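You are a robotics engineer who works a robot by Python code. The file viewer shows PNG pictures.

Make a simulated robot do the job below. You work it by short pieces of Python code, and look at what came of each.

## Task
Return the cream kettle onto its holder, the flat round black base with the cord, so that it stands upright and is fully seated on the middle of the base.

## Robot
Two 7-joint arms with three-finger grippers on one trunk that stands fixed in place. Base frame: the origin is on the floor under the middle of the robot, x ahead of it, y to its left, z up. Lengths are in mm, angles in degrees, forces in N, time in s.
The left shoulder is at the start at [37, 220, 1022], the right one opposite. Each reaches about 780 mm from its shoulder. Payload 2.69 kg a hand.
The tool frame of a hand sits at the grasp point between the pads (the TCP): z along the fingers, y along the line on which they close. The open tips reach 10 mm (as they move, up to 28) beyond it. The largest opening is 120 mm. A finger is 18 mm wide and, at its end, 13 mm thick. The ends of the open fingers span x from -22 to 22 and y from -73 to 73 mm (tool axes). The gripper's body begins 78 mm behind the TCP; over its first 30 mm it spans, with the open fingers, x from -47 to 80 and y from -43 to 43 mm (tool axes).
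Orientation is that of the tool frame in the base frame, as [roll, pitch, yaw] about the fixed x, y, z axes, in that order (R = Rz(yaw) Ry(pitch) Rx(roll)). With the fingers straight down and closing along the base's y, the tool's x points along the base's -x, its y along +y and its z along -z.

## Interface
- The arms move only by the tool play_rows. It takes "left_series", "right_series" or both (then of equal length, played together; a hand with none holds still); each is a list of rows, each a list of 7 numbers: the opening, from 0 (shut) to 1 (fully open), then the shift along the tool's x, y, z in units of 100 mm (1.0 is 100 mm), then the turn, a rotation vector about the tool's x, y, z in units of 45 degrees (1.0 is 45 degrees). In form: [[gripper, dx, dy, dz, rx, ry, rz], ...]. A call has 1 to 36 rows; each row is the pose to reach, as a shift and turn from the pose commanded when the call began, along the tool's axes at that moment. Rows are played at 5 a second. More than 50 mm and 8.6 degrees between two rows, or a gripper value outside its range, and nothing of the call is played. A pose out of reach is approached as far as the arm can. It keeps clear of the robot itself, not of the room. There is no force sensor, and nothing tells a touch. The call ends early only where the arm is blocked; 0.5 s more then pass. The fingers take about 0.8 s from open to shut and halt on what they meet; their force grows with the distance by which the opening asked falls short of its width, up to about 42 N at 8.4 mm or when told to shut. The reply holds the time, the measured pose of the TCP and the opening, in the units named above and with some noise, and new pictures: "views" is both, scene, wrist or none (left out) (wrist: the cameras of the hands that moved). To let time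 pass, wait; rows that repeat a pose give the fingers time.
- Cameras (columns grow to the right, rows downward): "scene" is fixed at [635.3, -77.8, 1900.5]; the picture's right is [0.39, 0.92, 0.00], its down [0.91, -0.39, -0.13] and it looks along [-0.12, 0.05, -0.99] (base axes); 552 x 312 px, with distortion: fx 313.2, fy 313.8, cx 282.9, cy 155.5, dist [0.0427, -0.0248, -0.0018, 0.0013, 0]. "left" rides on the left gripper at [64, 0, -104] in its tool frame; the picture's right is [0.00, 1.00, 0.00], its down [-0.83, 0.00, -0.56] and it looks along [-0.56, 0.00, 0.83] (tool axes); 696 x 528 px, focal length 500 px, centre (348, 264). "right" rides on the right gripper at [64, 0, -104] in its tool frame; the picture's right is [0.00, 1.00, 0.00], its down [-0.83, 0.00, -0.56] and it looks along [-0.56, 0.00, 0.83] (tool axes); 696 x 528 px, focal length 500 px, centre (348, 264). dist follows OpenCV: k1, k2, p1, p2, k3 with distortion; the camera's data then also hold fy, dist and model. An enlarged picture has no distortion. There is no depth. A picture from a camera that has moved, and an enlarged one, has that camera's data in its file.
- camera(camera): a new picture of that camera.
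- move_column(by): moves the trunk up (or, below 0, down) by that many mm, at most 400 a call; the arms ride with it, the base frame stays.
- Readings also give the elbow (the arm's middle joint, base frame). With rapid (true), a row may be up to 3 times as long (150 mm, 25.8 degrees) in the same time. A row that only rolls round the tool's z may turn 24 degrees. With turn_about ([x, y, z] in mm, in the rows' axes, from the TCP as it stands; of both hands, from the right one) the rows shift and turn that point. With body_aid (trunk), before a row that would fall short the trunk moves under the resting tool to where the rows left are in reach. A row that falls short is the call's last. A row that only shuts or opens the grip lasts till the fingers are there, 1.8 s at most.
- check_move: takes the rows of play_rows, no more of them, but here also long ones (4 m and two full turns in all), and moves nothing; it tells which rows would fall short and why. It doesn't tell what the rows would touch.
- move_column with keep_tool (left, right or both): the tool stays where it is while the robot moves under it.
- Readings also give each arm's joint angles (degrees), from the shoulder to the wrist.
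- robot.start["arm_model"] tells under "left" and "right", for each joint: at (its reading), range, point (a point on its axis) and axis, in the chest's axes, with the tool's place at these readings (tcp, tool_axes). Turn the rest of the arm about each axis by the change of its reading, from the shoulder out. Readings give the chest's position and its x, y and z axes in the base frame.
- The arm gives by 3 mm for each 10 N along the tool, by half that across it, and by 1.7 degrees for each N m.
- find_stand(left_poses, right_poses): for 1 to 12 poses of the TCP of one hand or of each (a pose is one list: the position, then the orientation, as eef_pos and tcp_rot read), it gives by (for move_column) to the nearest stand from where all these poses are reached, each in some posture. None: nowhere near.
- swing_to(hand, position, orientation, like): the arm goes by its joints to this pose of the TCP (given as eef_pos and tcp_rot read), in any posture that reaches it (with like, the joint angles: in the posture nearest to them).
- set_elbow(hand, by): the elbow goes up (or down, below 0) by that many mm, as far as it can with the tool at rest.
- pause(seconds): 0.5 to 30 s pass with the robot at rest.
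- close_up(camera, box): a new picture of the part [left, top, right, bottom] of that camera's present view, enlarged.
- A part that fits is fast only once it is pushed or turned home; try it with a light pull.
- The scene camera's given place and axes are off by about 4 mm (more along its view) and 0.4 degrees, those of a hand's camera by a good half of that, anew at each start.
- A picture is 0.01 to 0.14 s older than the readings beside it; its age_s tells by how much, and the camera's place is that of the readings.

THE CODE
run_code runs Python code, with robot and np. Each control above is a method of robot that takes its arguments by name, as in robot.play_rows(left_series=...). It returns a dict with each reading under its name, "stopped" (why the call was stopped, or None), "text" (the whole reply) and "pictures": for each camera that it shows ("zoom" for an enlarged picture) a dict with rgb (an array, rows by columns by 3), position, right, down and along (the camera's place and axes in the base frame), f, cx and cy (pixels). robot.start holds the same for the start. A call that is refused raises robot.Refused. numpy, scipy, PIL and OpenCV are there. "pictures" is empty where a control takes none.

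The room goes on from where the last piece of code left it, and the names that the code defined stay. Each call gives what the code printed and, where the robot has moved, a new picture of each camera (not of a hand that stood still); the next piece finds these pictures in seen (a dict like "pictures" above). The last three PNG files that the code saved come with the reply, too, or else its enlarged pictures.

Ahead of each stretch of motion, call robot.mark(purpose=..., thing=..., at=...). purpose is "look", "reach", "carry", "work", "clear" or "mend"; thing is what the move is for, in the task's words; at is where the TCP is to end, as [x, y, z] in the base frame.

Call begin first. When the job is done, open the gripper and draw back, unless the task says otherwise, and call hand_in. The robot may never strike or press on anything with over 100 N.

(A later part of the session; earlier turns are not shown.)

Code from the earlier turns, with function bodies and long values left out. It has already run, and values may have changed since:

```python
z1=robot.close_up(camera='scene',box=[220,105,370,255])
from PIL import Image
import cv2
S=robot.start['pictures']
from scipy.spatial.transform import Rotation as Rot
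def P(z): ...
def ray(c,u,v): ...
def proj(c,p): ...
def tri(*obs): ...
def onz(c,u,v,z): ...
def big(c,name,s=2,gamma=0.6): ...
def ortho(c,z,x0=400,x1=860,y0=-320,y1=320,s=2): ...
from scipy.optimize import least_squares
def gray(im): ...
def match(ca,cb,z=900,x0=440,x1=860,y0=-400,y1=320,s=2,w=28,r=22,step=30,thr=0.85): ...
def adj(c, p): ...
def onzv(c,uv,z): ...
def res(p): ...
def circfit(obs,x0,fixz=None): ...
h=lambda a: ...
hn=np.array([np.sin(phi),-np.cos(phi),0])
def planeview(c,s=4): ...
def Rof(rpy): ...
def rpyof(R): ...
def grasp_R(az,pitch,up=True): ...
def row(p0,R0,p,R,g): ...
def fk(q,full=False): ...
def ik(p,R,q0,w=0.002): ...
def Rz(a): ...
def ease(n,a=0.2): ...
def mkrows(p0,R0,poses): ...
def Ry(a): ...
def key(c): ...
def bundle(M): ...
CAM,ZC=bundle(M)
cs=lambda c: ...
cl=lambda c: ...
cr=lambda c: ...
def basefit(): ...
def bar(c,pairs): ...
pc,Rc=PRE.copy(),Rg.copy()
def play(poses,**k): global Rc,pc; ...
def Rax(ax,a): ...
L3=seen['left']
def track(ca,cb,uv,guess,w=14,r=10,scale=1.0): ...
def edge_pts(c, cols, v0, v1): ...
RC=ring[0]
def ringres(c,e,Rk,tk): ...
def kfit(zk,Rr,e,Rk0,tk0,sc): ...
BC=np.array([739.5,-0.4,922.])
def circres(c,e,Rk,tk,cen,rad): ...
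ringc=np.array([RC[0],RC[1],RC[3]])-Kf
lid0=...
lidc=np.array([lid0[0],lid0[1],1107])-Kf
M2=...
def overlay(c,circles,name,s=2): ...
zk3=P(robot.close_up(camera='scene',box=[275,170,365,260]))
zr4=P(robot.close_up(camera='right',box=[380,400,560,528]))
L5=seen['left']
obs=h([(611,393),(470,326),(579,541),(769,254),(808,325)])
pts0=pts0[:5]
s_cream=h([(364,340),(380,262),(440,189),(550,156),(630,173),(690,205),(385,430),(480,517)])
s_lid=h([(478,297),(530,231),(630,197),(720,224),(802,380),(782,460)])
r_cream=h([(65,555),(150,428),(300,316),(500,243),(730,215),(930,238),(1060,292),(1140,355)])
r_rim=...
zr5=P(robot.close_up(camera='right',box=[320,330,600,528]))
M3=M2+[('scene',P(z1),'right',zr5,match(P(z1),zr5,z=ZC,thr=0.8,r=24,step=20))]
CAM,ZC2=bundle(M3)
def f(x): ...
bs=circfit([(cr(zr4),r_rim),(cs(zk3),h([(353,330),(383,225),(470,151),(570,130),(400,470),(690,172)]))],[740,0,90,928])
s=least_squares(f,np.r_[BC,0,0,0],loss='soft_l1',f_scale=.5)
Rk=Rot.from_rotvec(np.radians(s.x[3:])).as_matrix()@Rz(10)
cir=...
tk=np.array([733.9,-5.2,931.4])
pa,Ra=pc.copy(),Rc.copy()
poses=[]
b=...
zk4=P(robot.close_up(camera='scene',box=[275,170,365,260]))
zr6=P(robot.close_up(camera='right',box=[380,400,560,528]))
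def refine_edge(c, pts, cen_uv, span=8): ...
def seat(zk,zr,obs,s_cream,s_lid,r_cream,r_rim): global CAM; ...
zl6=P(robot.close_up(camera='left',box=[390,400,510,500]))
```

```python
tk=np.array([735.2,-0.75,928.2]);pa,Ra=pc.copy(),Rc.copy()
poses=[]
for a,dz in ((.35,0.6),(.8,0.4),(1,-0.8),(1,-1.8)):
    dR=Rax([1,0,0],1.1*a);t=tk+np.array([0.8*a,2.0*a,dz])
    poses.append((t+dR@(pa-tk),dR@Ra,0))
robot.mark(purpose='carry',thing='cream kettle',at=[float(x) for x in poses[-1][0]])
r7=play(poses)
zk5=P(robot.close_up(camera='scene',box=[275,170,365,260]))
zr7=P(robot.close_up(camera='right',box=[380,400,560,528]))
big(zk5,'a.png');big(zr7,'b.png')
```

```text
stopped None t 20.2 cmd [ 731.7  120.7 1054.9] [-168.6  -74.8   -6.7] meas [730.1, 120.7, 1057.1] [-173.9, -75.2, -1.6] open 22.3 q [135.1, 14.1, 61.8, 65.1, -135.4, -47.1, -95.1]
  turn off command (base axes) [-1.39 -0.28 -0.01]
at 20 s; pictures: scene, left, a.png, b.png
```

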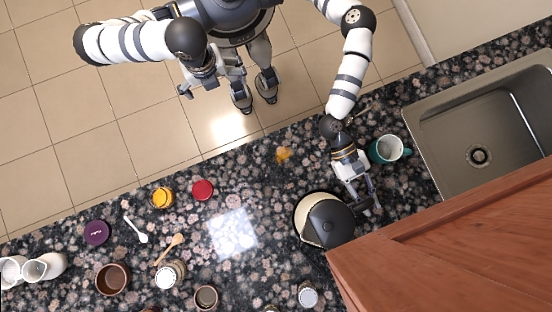

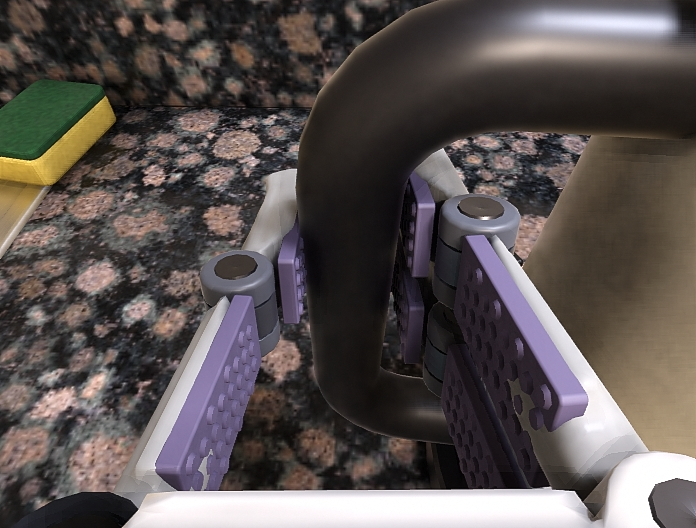

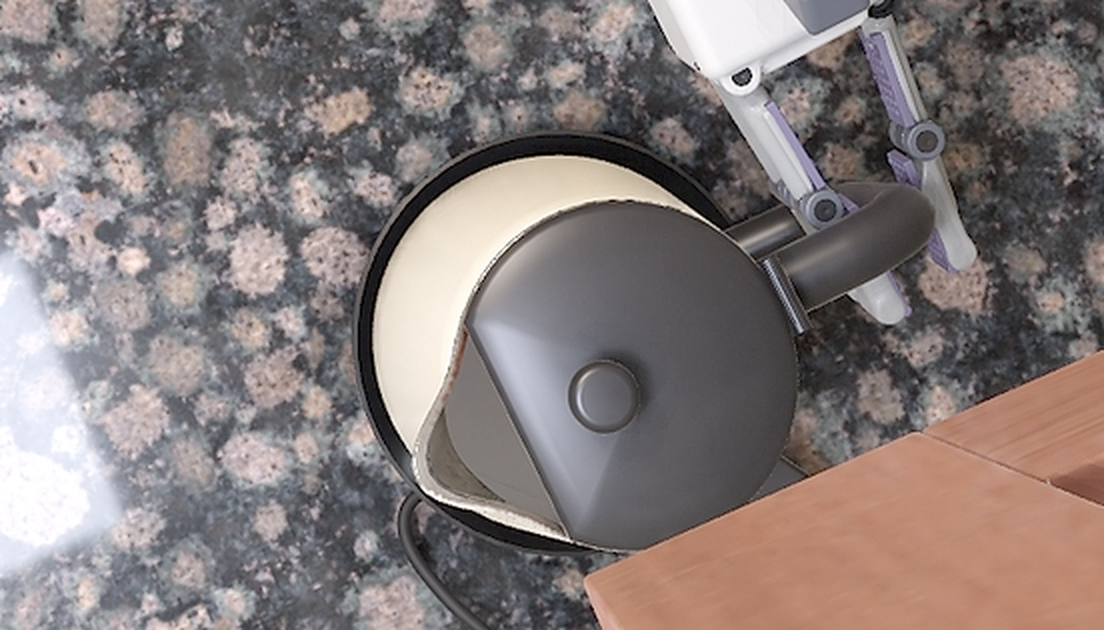

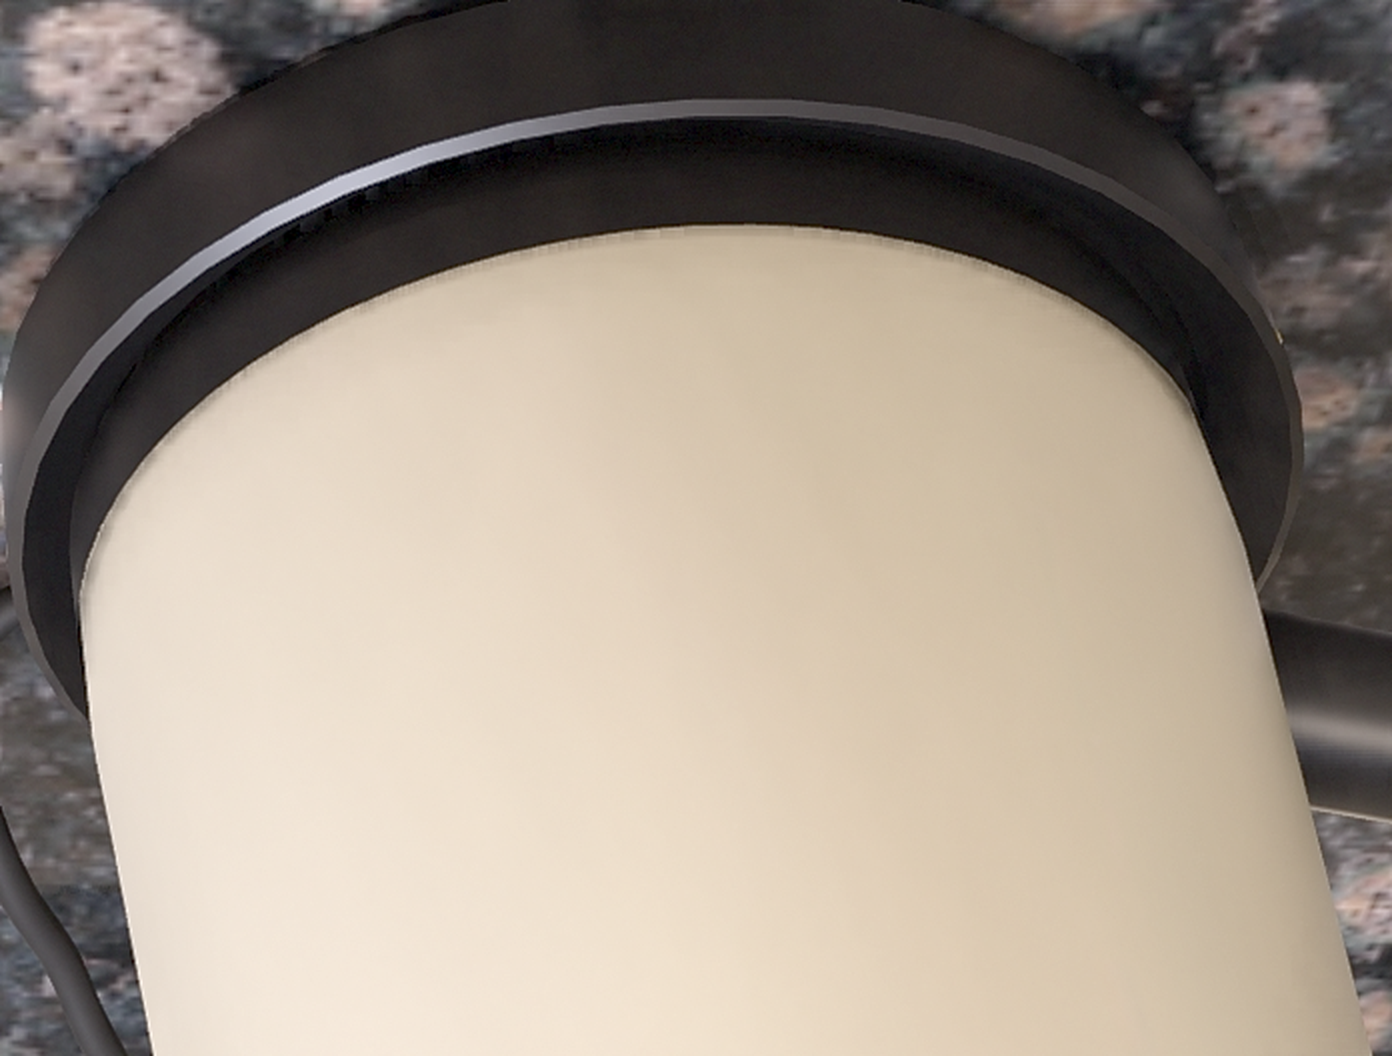

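```python
seat(zk5,zr7,h([(604,396),(466,327),(570,541),(764,261),(800,331)]),h([(373,335),(389,260),(447,189),(555,155),(630,173),(688,205),(394,430)]),h([(474,299),(526,235),(625,200),(716,226),(797,380),(777,460)]),
 h([(88,570),(166,440),(300,334),(500,256),(745,224),(930,245),(1080,306),(1167,372)]),h([(6,520),(55,397),(200,252),(400,160),(560,116),(745,99),(950,121),(1100,174),(1230,276),(1303,420),(1275,562),(28,642)]))
zl7=P(robot.close_up(camera='left',box=[390,400,510,500]));big(zl7,'c.png',s=1,gamma=.45)
```

```text
[[ 2.19 -8.15  6.31 -0.15 -0.37 -0.03]
 [-1.32 -0.17 -2.08 -0.14  0.16  0.03]
 [-0.83 -1.22  3.76  0.08 -0.   -0.  ]] z 908.7 2.2
[[-0.08  0.15  1.13 -0.07  0.04 -0.02]
 [-0.45  0.81  0.65  0.03 -0.08  0.01]
 [ 0.02 -0.16 -1.19  0.05 -0.01  0.03]
 [ 0.66 -0.01  0.11 -0.06  0.1  -0.02]
 [-0.24 -0.85 -0.65  0.05 -0.03  0.  ]] 0.16748885931836952
base (array([736.5,   1. ,  90.1, 931. ]), np.float64(1.5))
kettle [735.18  -1.44 927.77  -0.84  -0.25  -1.06] [-0.7 -0.1 -0.2  0.2  0.2  0.1  1.2 -1.   1.1  0.4  0.2  0.1 -0.  -0.5  0.4  1.1 -0.7 -0.3 -0.5  0.2  0.5 -0.2 -0.   0.3  0.2  0.1 -0.1  0.2 -0.2
 -0.3 -0.4]
at 20 s; pictures: a.png, b.png, c.png
```

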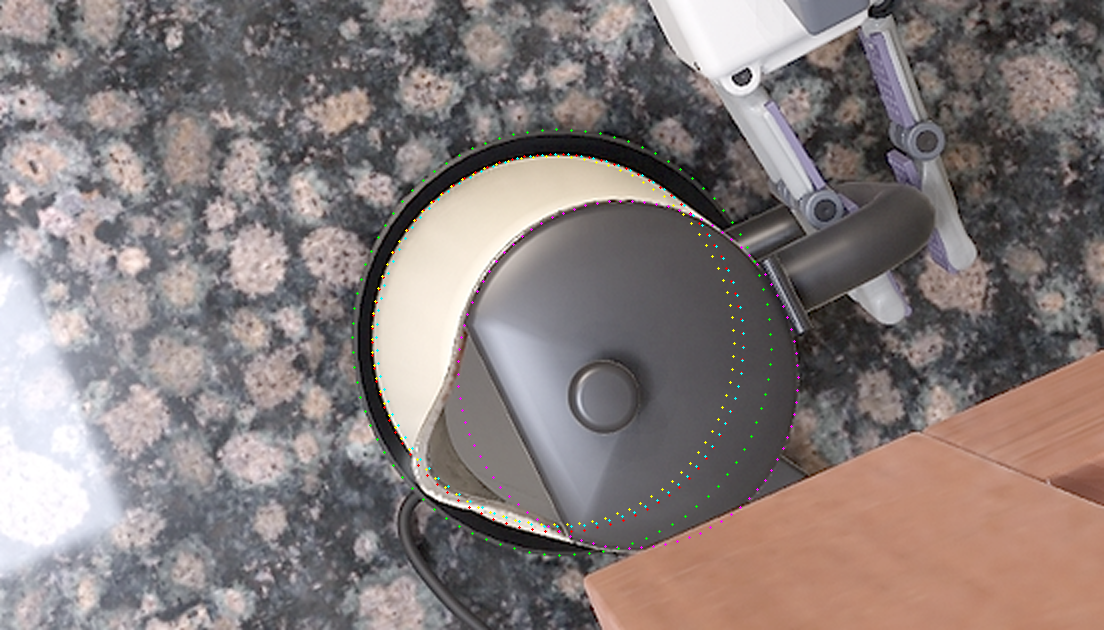

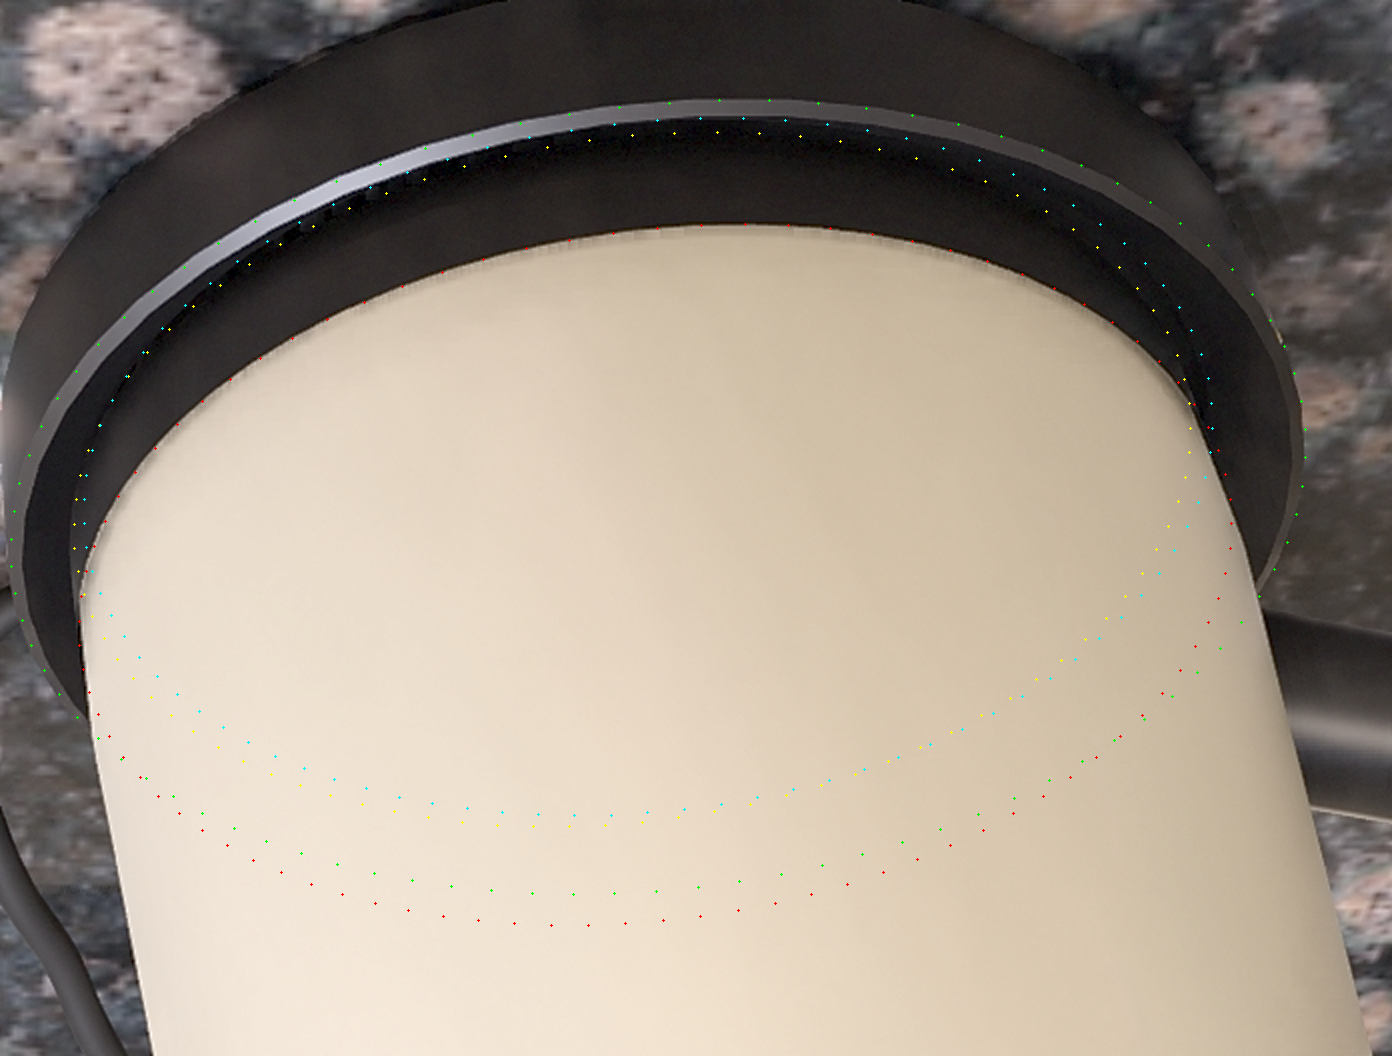

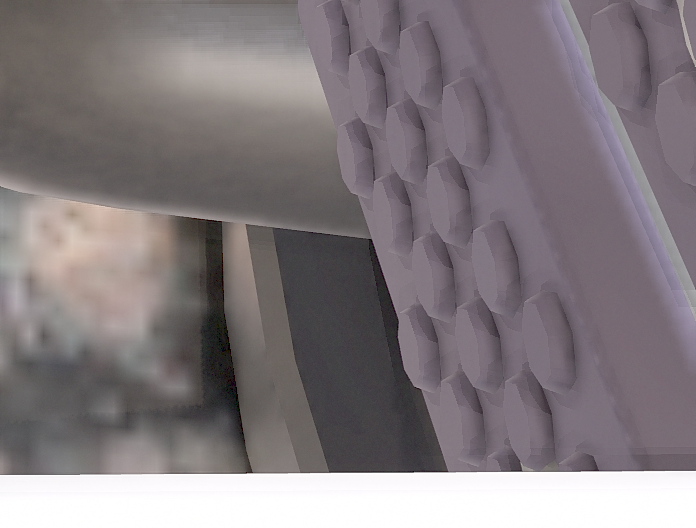

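```python
pa,Ra=pc.copy(),Rc.copy()
poses=[(pa+np.array(d),Rax(hn,a)@Ra,0) for d,a in (((.2,.8,3),-.2),((.4,1.8,6),-.4),((.5,2.2,6.5),-.4),((.5,1.6,5),-.3),((.4,1.0,3),-.2),((.4,.6,1.5),-.2))]
robot.mark(purpose='mend',thing='cream kettle',at=[float(x) for x in poses[-1][0]])
r8=play(poses)
zk6=P(robot.close_up(camera='scene',box=[275,170,365,260]))
zr8=P(robot.close_up(camera='right',box=[380,400,560,528]))
big(zk6,'a.png');big(zr8,'b.png')
zl8=P(robot.close_up(camera='left',box=[390,400,510,500]));big(zl8,'c.png',s=1,gamma=.45)
```

```text
stopped None t 21.6 cmd [ 732.1  121.3 1056.4] [-169.4  -74.8   -5.9] meas [730.4, 122.6, 1057.1] [-170.5, -75.0, -4.6] open 22.3 q [135.4, 14.0, 61.2, 64.8, -134.9, -46.9, -95.9]
  turn off command (base axes) [-0.3  -0.15  0.27]
at 22 s; pictures: scene, left, a.png, b.png, c.png
```

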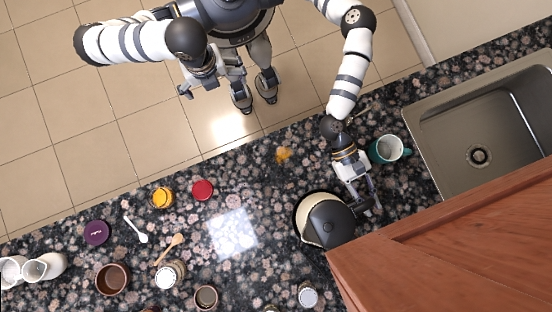

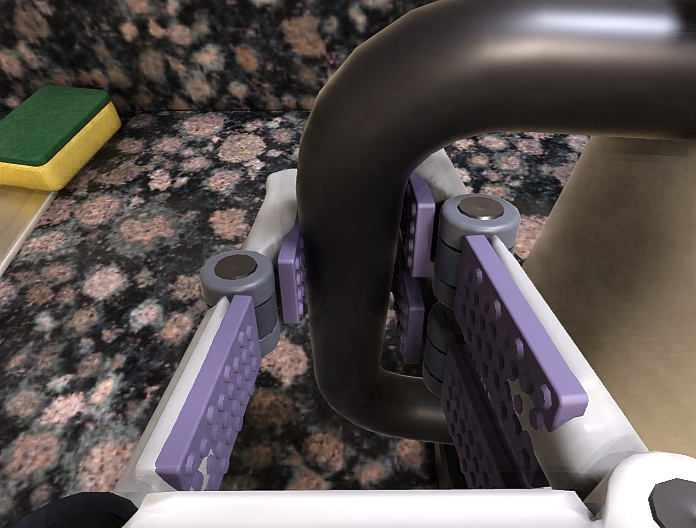

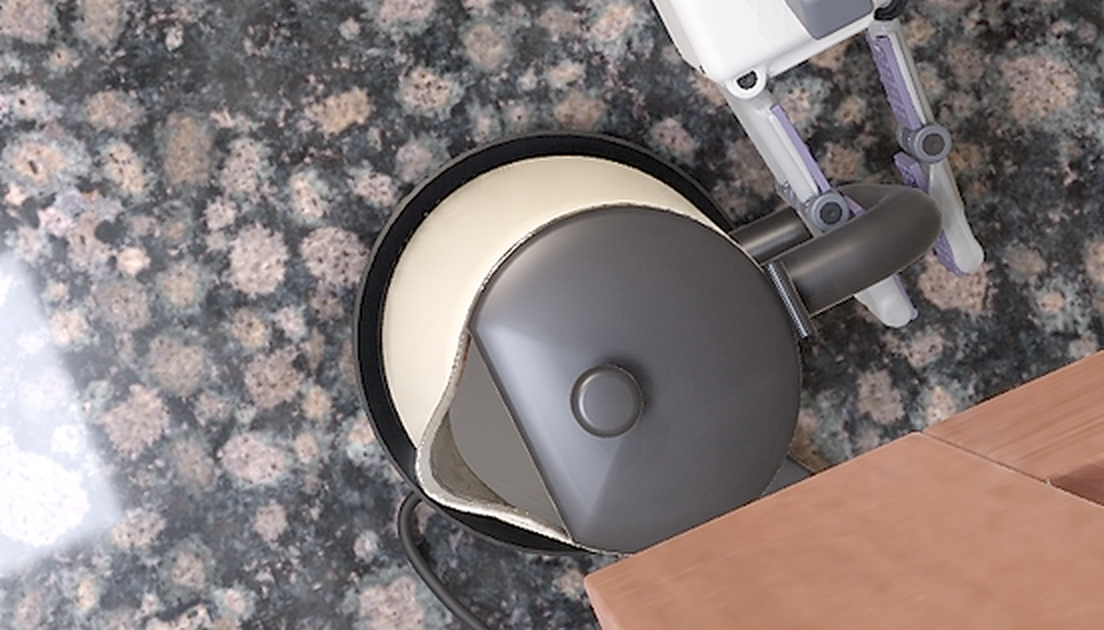

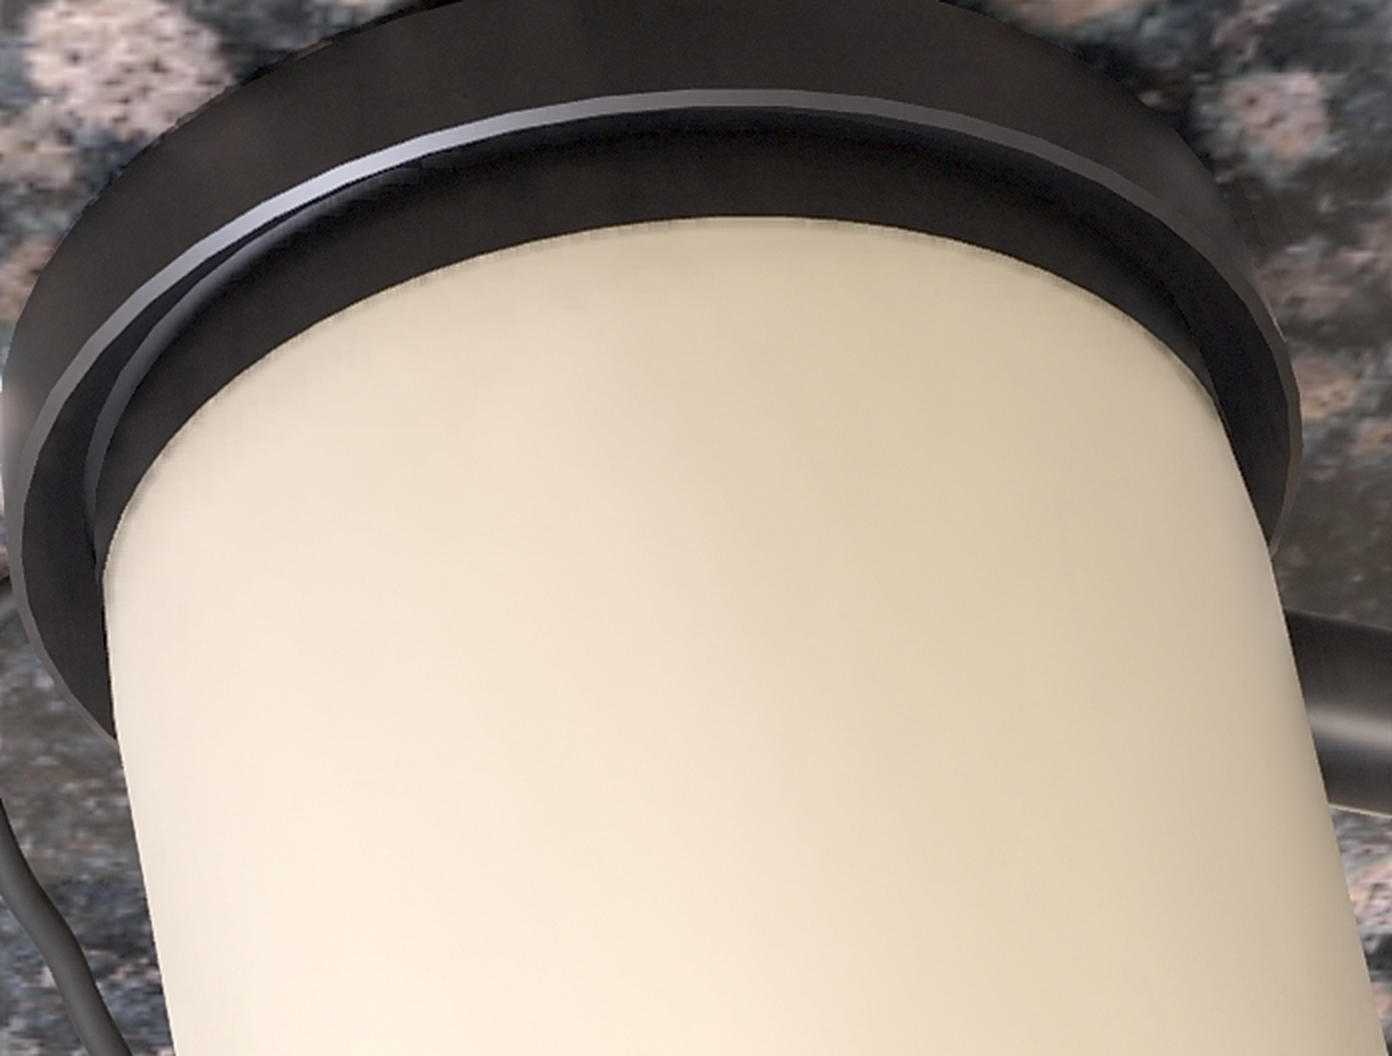

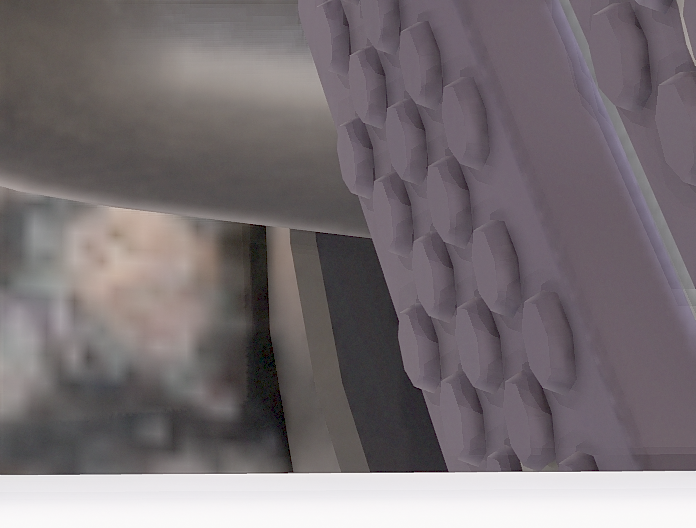

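```python
seat(zk6,zr8,h([(607,401),(469,331),(572,543),(767,264),(805,336)]),h([(383,335),(398,262),(453,194),(565,156),(640,173),(700,211),(402,425)]),h([(478,301),(530,239),(628,205),(720,231),(801,385),(780,465)]),
 h([(112,555),(190,425),(320,324),(520,245),(765,216),(950,238),(1100,300),(1190,370)]),h([(5,510),(55,387),(200,242),(400,150),(560,106),(745,89),(950,111),(1100,164),(1230,266),(1302,410),(1277,545),(28,632)]))
```

```text
[[ 2.24 -8.18  6.36 -0.15 -0.37 -0.03]
 [-1.32 -0.17 -2.04 -0.14  0.16  0.04]
 [-0.83 -0.64  3.7   0.1   0.03 -0.01]] z 908.7 2.2
[[-0.09  0.14  1.14 -0.07  0.04 -0.02]
 [-0.42  0.29  0.66  0.02 -0.11  0.02]
 [ 0.02 -0.15 -1.2   0.05 -0.01  0.03]
 [ 0.66 -0.55  0.15 -0.07  0.06 -0.01]
 [-0.28  0.22 -0.71  0.06  0.06 -0.01]] 0.16723849169097396
base (array([736.5,   1. ,  90.1, 930.9]), np.float64(1.4))
kettle [737.08   2.55 926.52   0.15  -0.24  -1.24] [-0.9 -0.2 -0.1  0.2  0.3  0.5  1.5 -0.5  0.7  0.5  0.   0.1  0.1 -0.2  0.   0.8 -0.7 -0.2 -0.6  0.   0.4 -0.1 -0.   0.3  0.1  0.1 -0.1  0.  -0.
 -0.2 -0.4]
at 22 s; pictures: a.png, b.png
```

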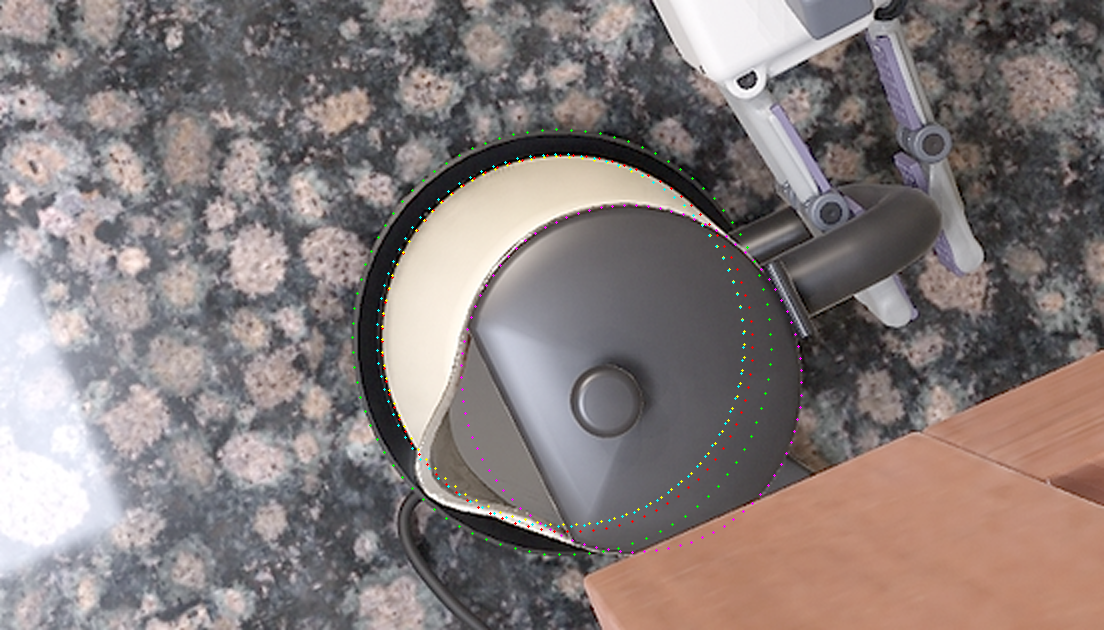

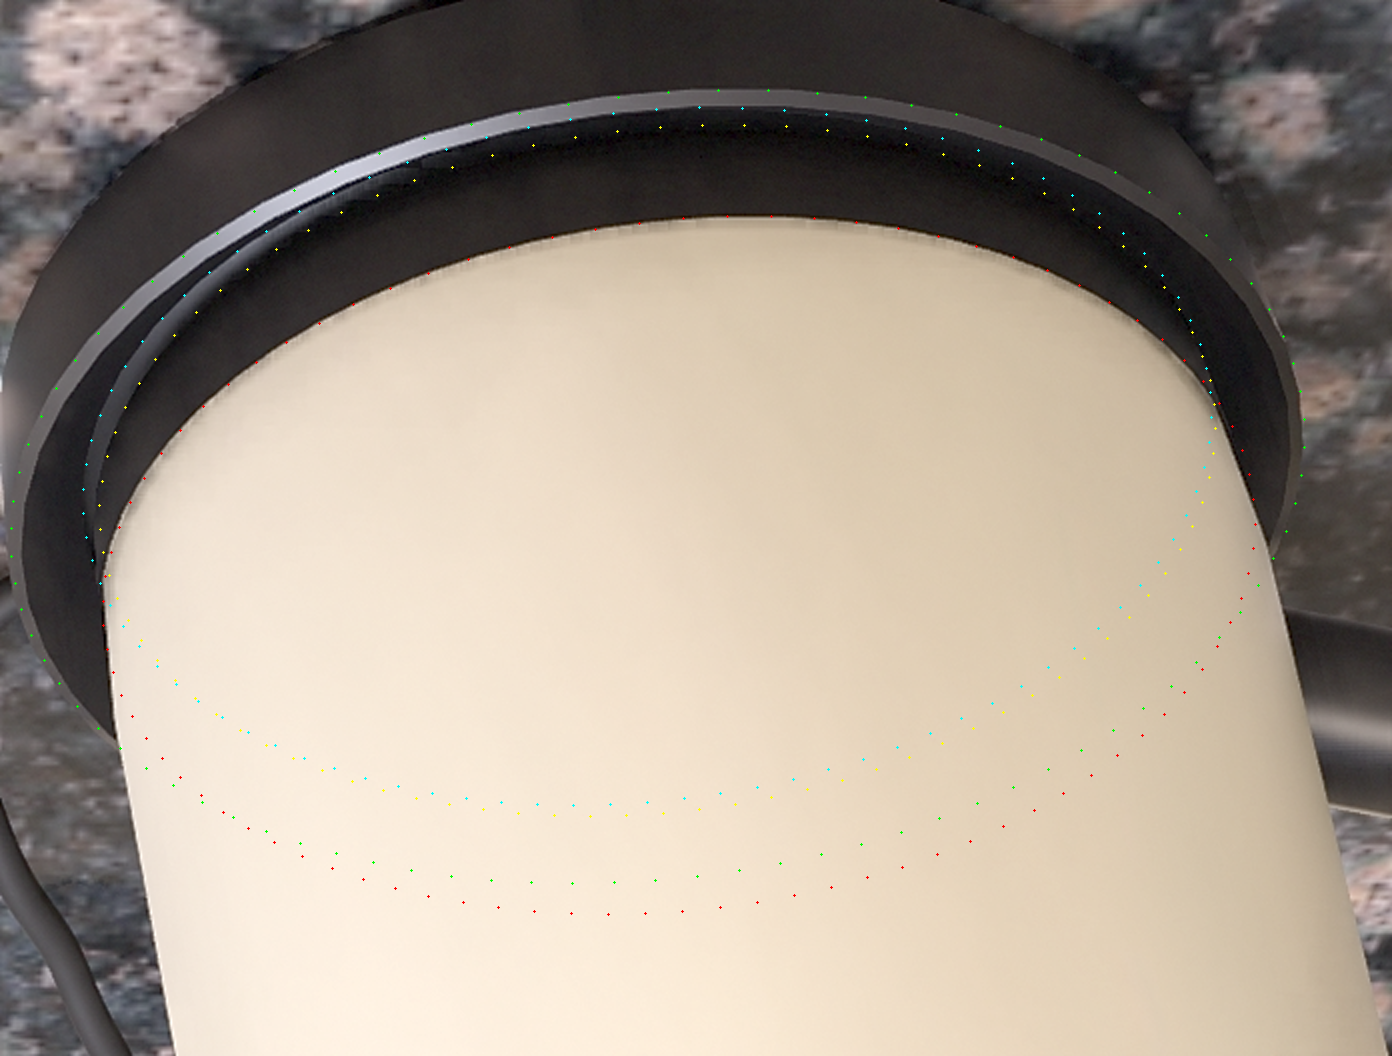

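```python
pa,Ra=pc.copy(),Rc.copy()
back=-Ra[:,2]
poses=[(pa+[0,0,.4],Ra,0.25),(pa+[0,0,.4],Ra,0.37)]
for s in ease(12,0.4):
    d=150*s
    poses.append((pa+[0,0,.4]+back*d,Ra,0.37+0.63*float(np.clip((d-80)/65,0,1))))
chk=robot.check_move(left_series=mkrows(pc,Rc,poses));print(chk['text'])
robot.mark(purpose='clear',thing='cream kettle',at=[float(x) for x in poses[-1][0]])
r9=play(poses)
zk7=P(robot.close_up(camera='scene',box=[275,170,365,260]))
zr9=P(robot.close_up(camera='right',box=[380,400,560,528]))
big(zk7,'a.png');big(zr9,'b.png')
zl9=P(robot.close_up(camera='left',box=[380,180,696,430]));big(zl9,'c.png',s=2,gamma=.5)
```

```text
every row is in reach
stopped None t 25.5 cmd [ 587.7  108.6 1095.4] [-169.4  -74.8   -5.9] meas [586.0, 108.6, 1095.7] [-169.4, -74.9, -6.0] open 119.3 q [152.1, 26.1, 64.3, 105.8, -133.5, -69.7, -84.6]
  turn off command (base axes) [-0.01 -0.08 -0.06]
at 26 s; pictures: scene, left, a.png, b.png, c.png
```

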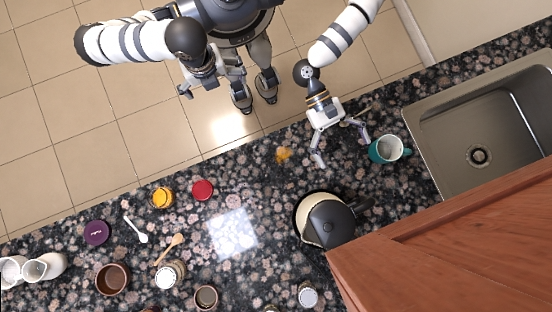

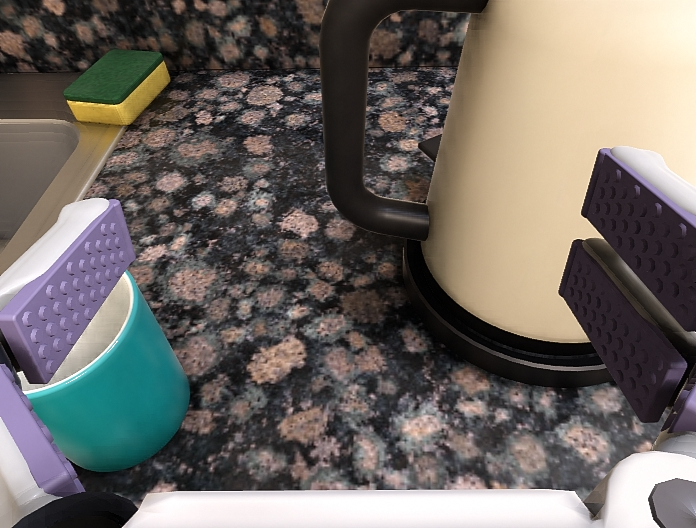

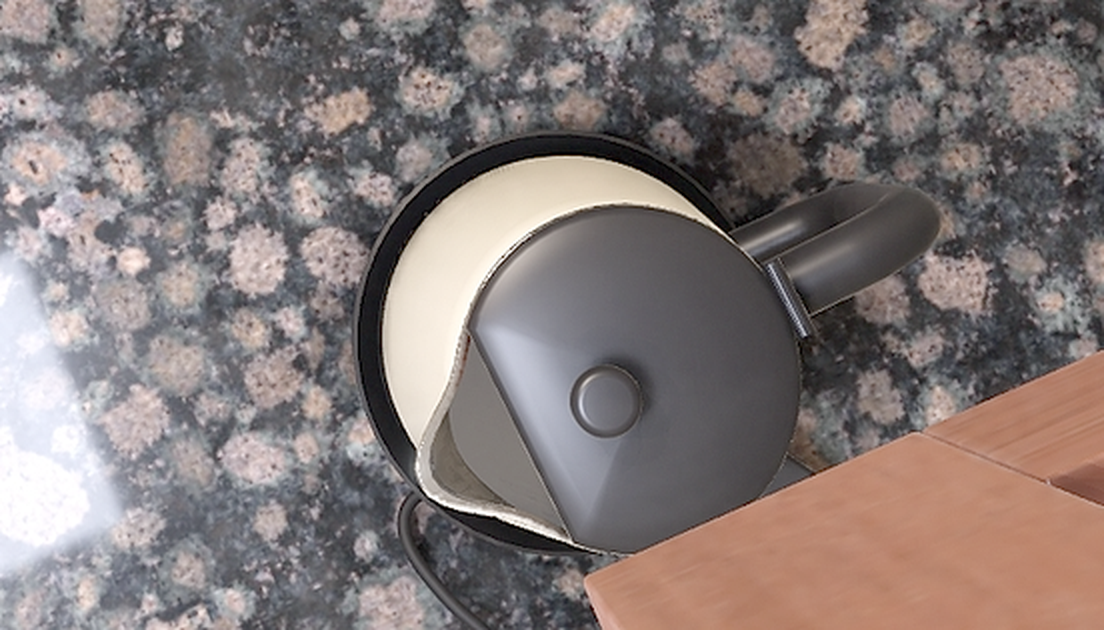

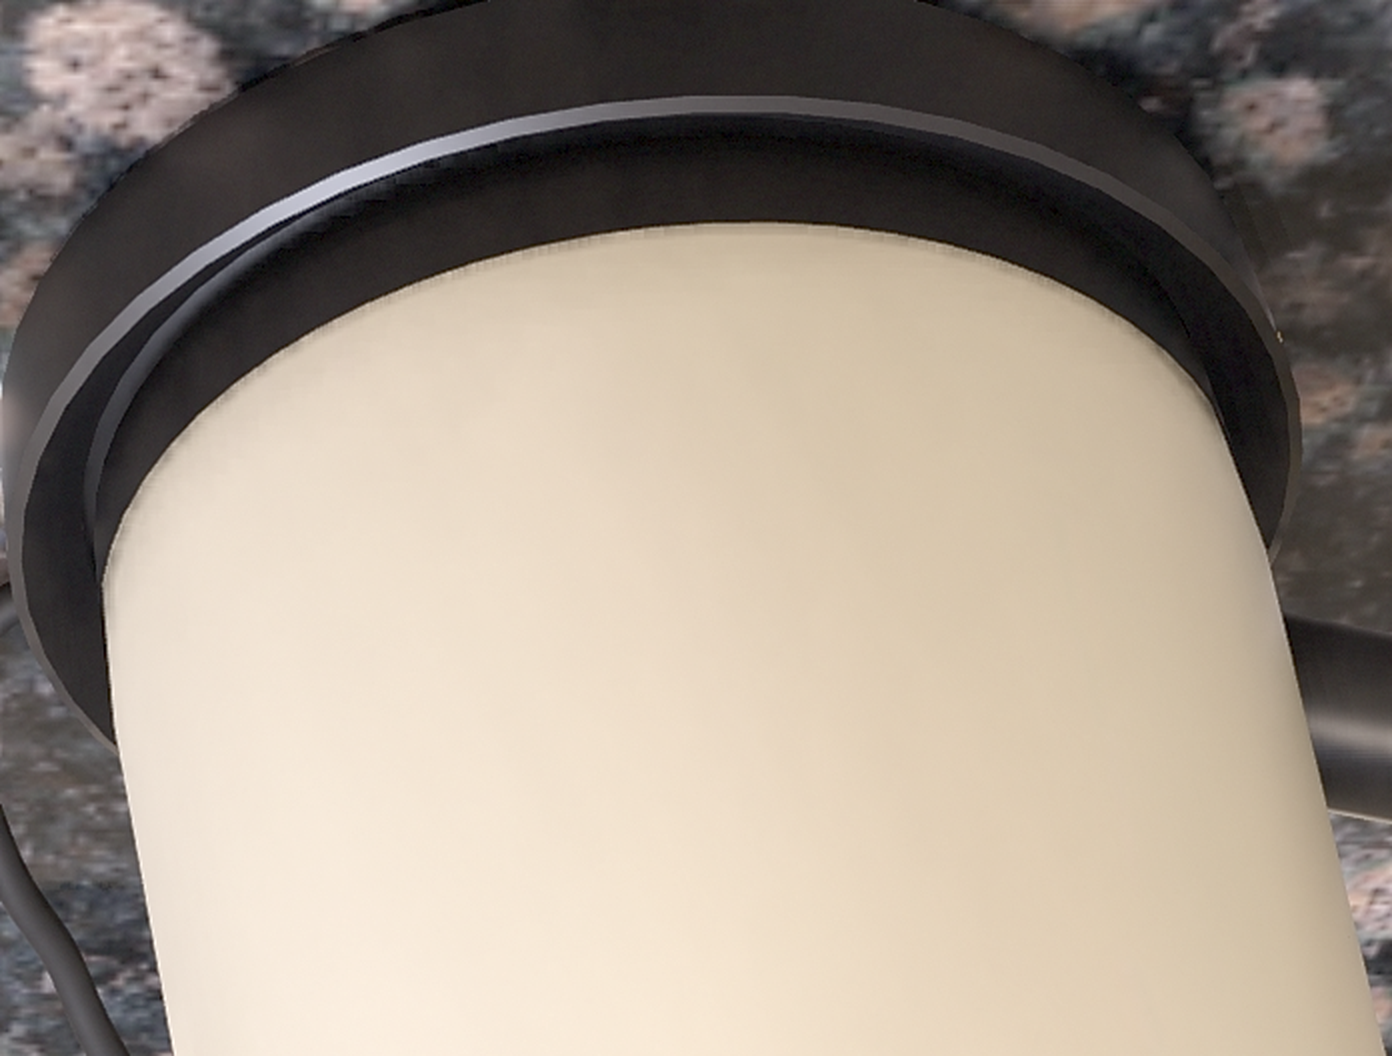

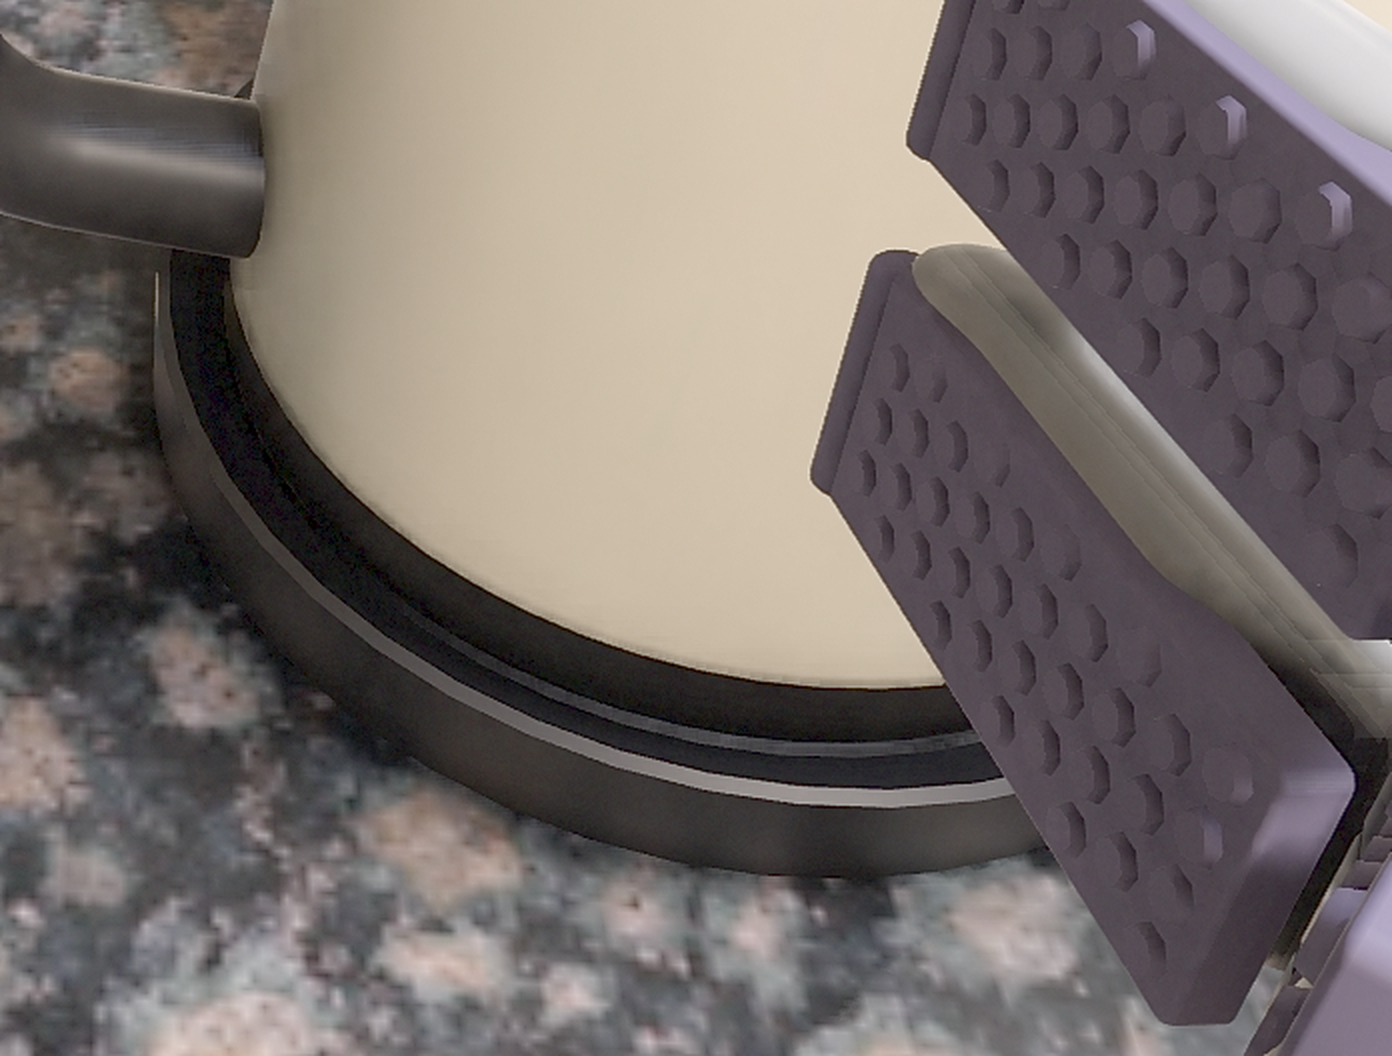

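```python
L9=seen['left']
zz=P(robot.close_up(camera='right',box=[320,330,600,528]))
CAM,zc=bundle(M2+[('scene',P(z1),'right',zz,match(P(z1),zz,z=ZC,thr=0.8,r=24,step=20)),('scene',P(z1),'left',L9,match(P(z1),L9,z=ZC,thr=0.8,r=30,step=20))])
l_rim=h([(157,330),(200,465),(300,590),(420,680),(600,765),(800,803),(900,806),(990,797)])
l_cream=h([(232,310),(280,410),(370,522),(500,605),(650,662),(800,686),(930,686)])
rim=circfit([(cl(zl9),l_rim),(cr(zr9),h([(5,516),(55,393),(200,248),(400,156),(560,112),(745,95),(950,117),(1100,170),(1230,272),(1302,416),(1277,550),(28,638)])),(cs(zk7),h([(353,330),(383,225),(470,151),(570,130),(400,470),(690,172)]))],[740,0,90,928])
ring=circfit([(cl(zl9),l_cream),(cr(zr9),refine_edge(zr9,h([(112,561),(190,431),(320,330),(520,251),(765,222),(950,244),(1100,306),(1190,376)]),np.array([330,290.]),6)),(cs(zk7),refine_edge(zk7,h([(383,335),(398,262),(453,194),(565,156),(640,173),(700,211),(402,425)]),np.array([283,172.]),4))],[740,0,79,940])
lid=circfit([(cs(zk7),h([(478,301),(530,239),(628,205),(720,231),(801,385),(780,465)]))],[740,0,58,1125],fixz=ring[0][3]+185)
print('counter',zc,'rim',rim,'kettle ring',ring,'lid',lid)
now=robot.camera(camera='scene')['pictures']['scene']['rgb']
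a=S['scene']['rgb'];d=np.abs(cv2.GaussianBlur(now.astype(float),(0,0),1)-cv2.GaussianBlur(a.astype(float),(0,0),1)).clip(0,85)*3
Image.fromarray(np.vstack([np.hstack([a,now]),np.hstack([d.astype(np.uint8),np.zeros_like(a)])])).save('a.png')
zs=P(robot.close_up(camera='left',box=[395,115,475,175]));big(zs,'b.png',s=1)
zt=P(robot.close_up(camera='right',box=[400,230,520,320]));big(zt,'c.png',s=1,gamma=1)
```

```text
[[ 1.3  -6.59  3.61 -0.14 -0.32 -0.02]
 [-1.31  0.01 -1.79 -0.1   0.17  0.01]
 [-1.66 -0.79  4.47  0.08 -0.01  0.  ]] z 907.1 1.9
[[-0.01  0.15  1.15 -0.11  0.03  0.01]
 [-0.67  0.37  0.13  0.03 -0.07  0.02]
 [ 0.18 -0.37 -0.74 -0.   -0.02  0.06]
 [ 0.43 -0.47 -0.43 -0.06  0.11 -0.01]
 [ 0.16  0.07  0.43  0.04 -0.04 -0.02]
 [-0.23  0.22 -0.46  0.09  0.01 -0.07]] 0.1399068851258206
counter 907.0624297413468 rim (array([738.5,   0.5,  90.5, 929.3]), np.float64(1.2)) kettle ring (array([738.5,   1.5,  79.1, 939.8]), np.float64(1.0)) lid (array([ 737.3,    2.9,   58.4, 1125. ]), np.float64(0.3))
at 26 s; pictures: a.png, b.png, c.png
```

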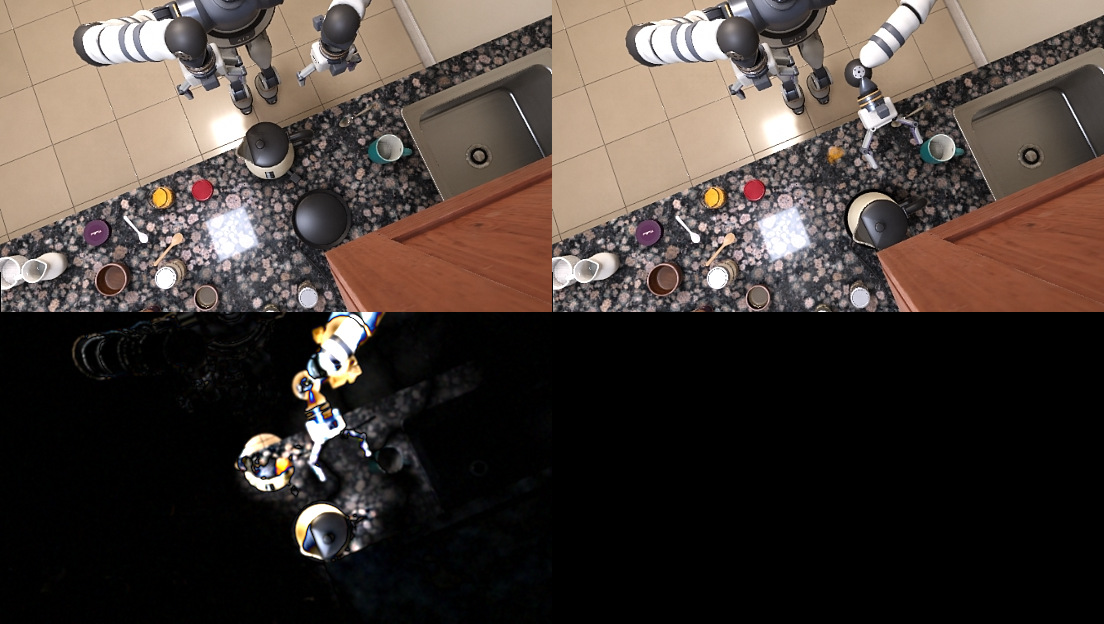

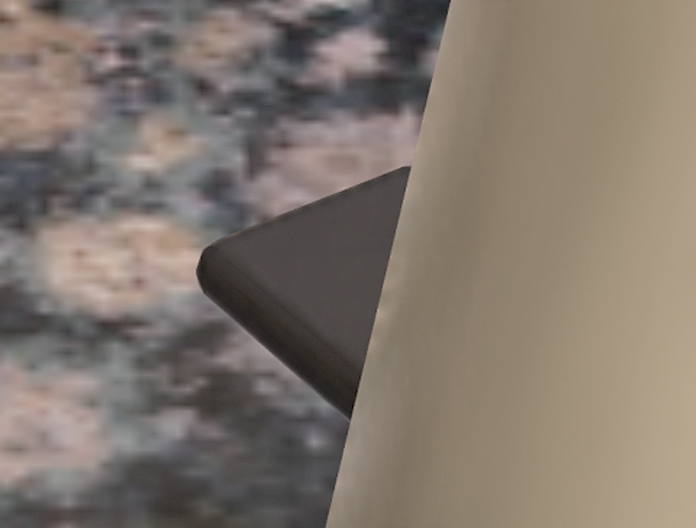

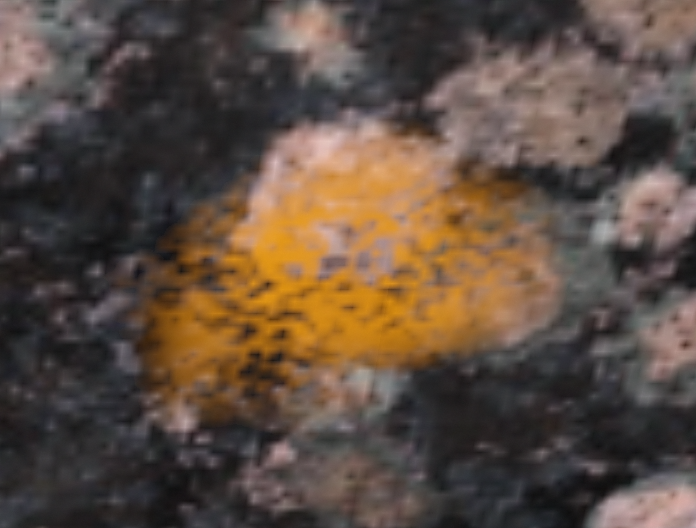

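Request:
hand_in()

```text
Handed in.
```

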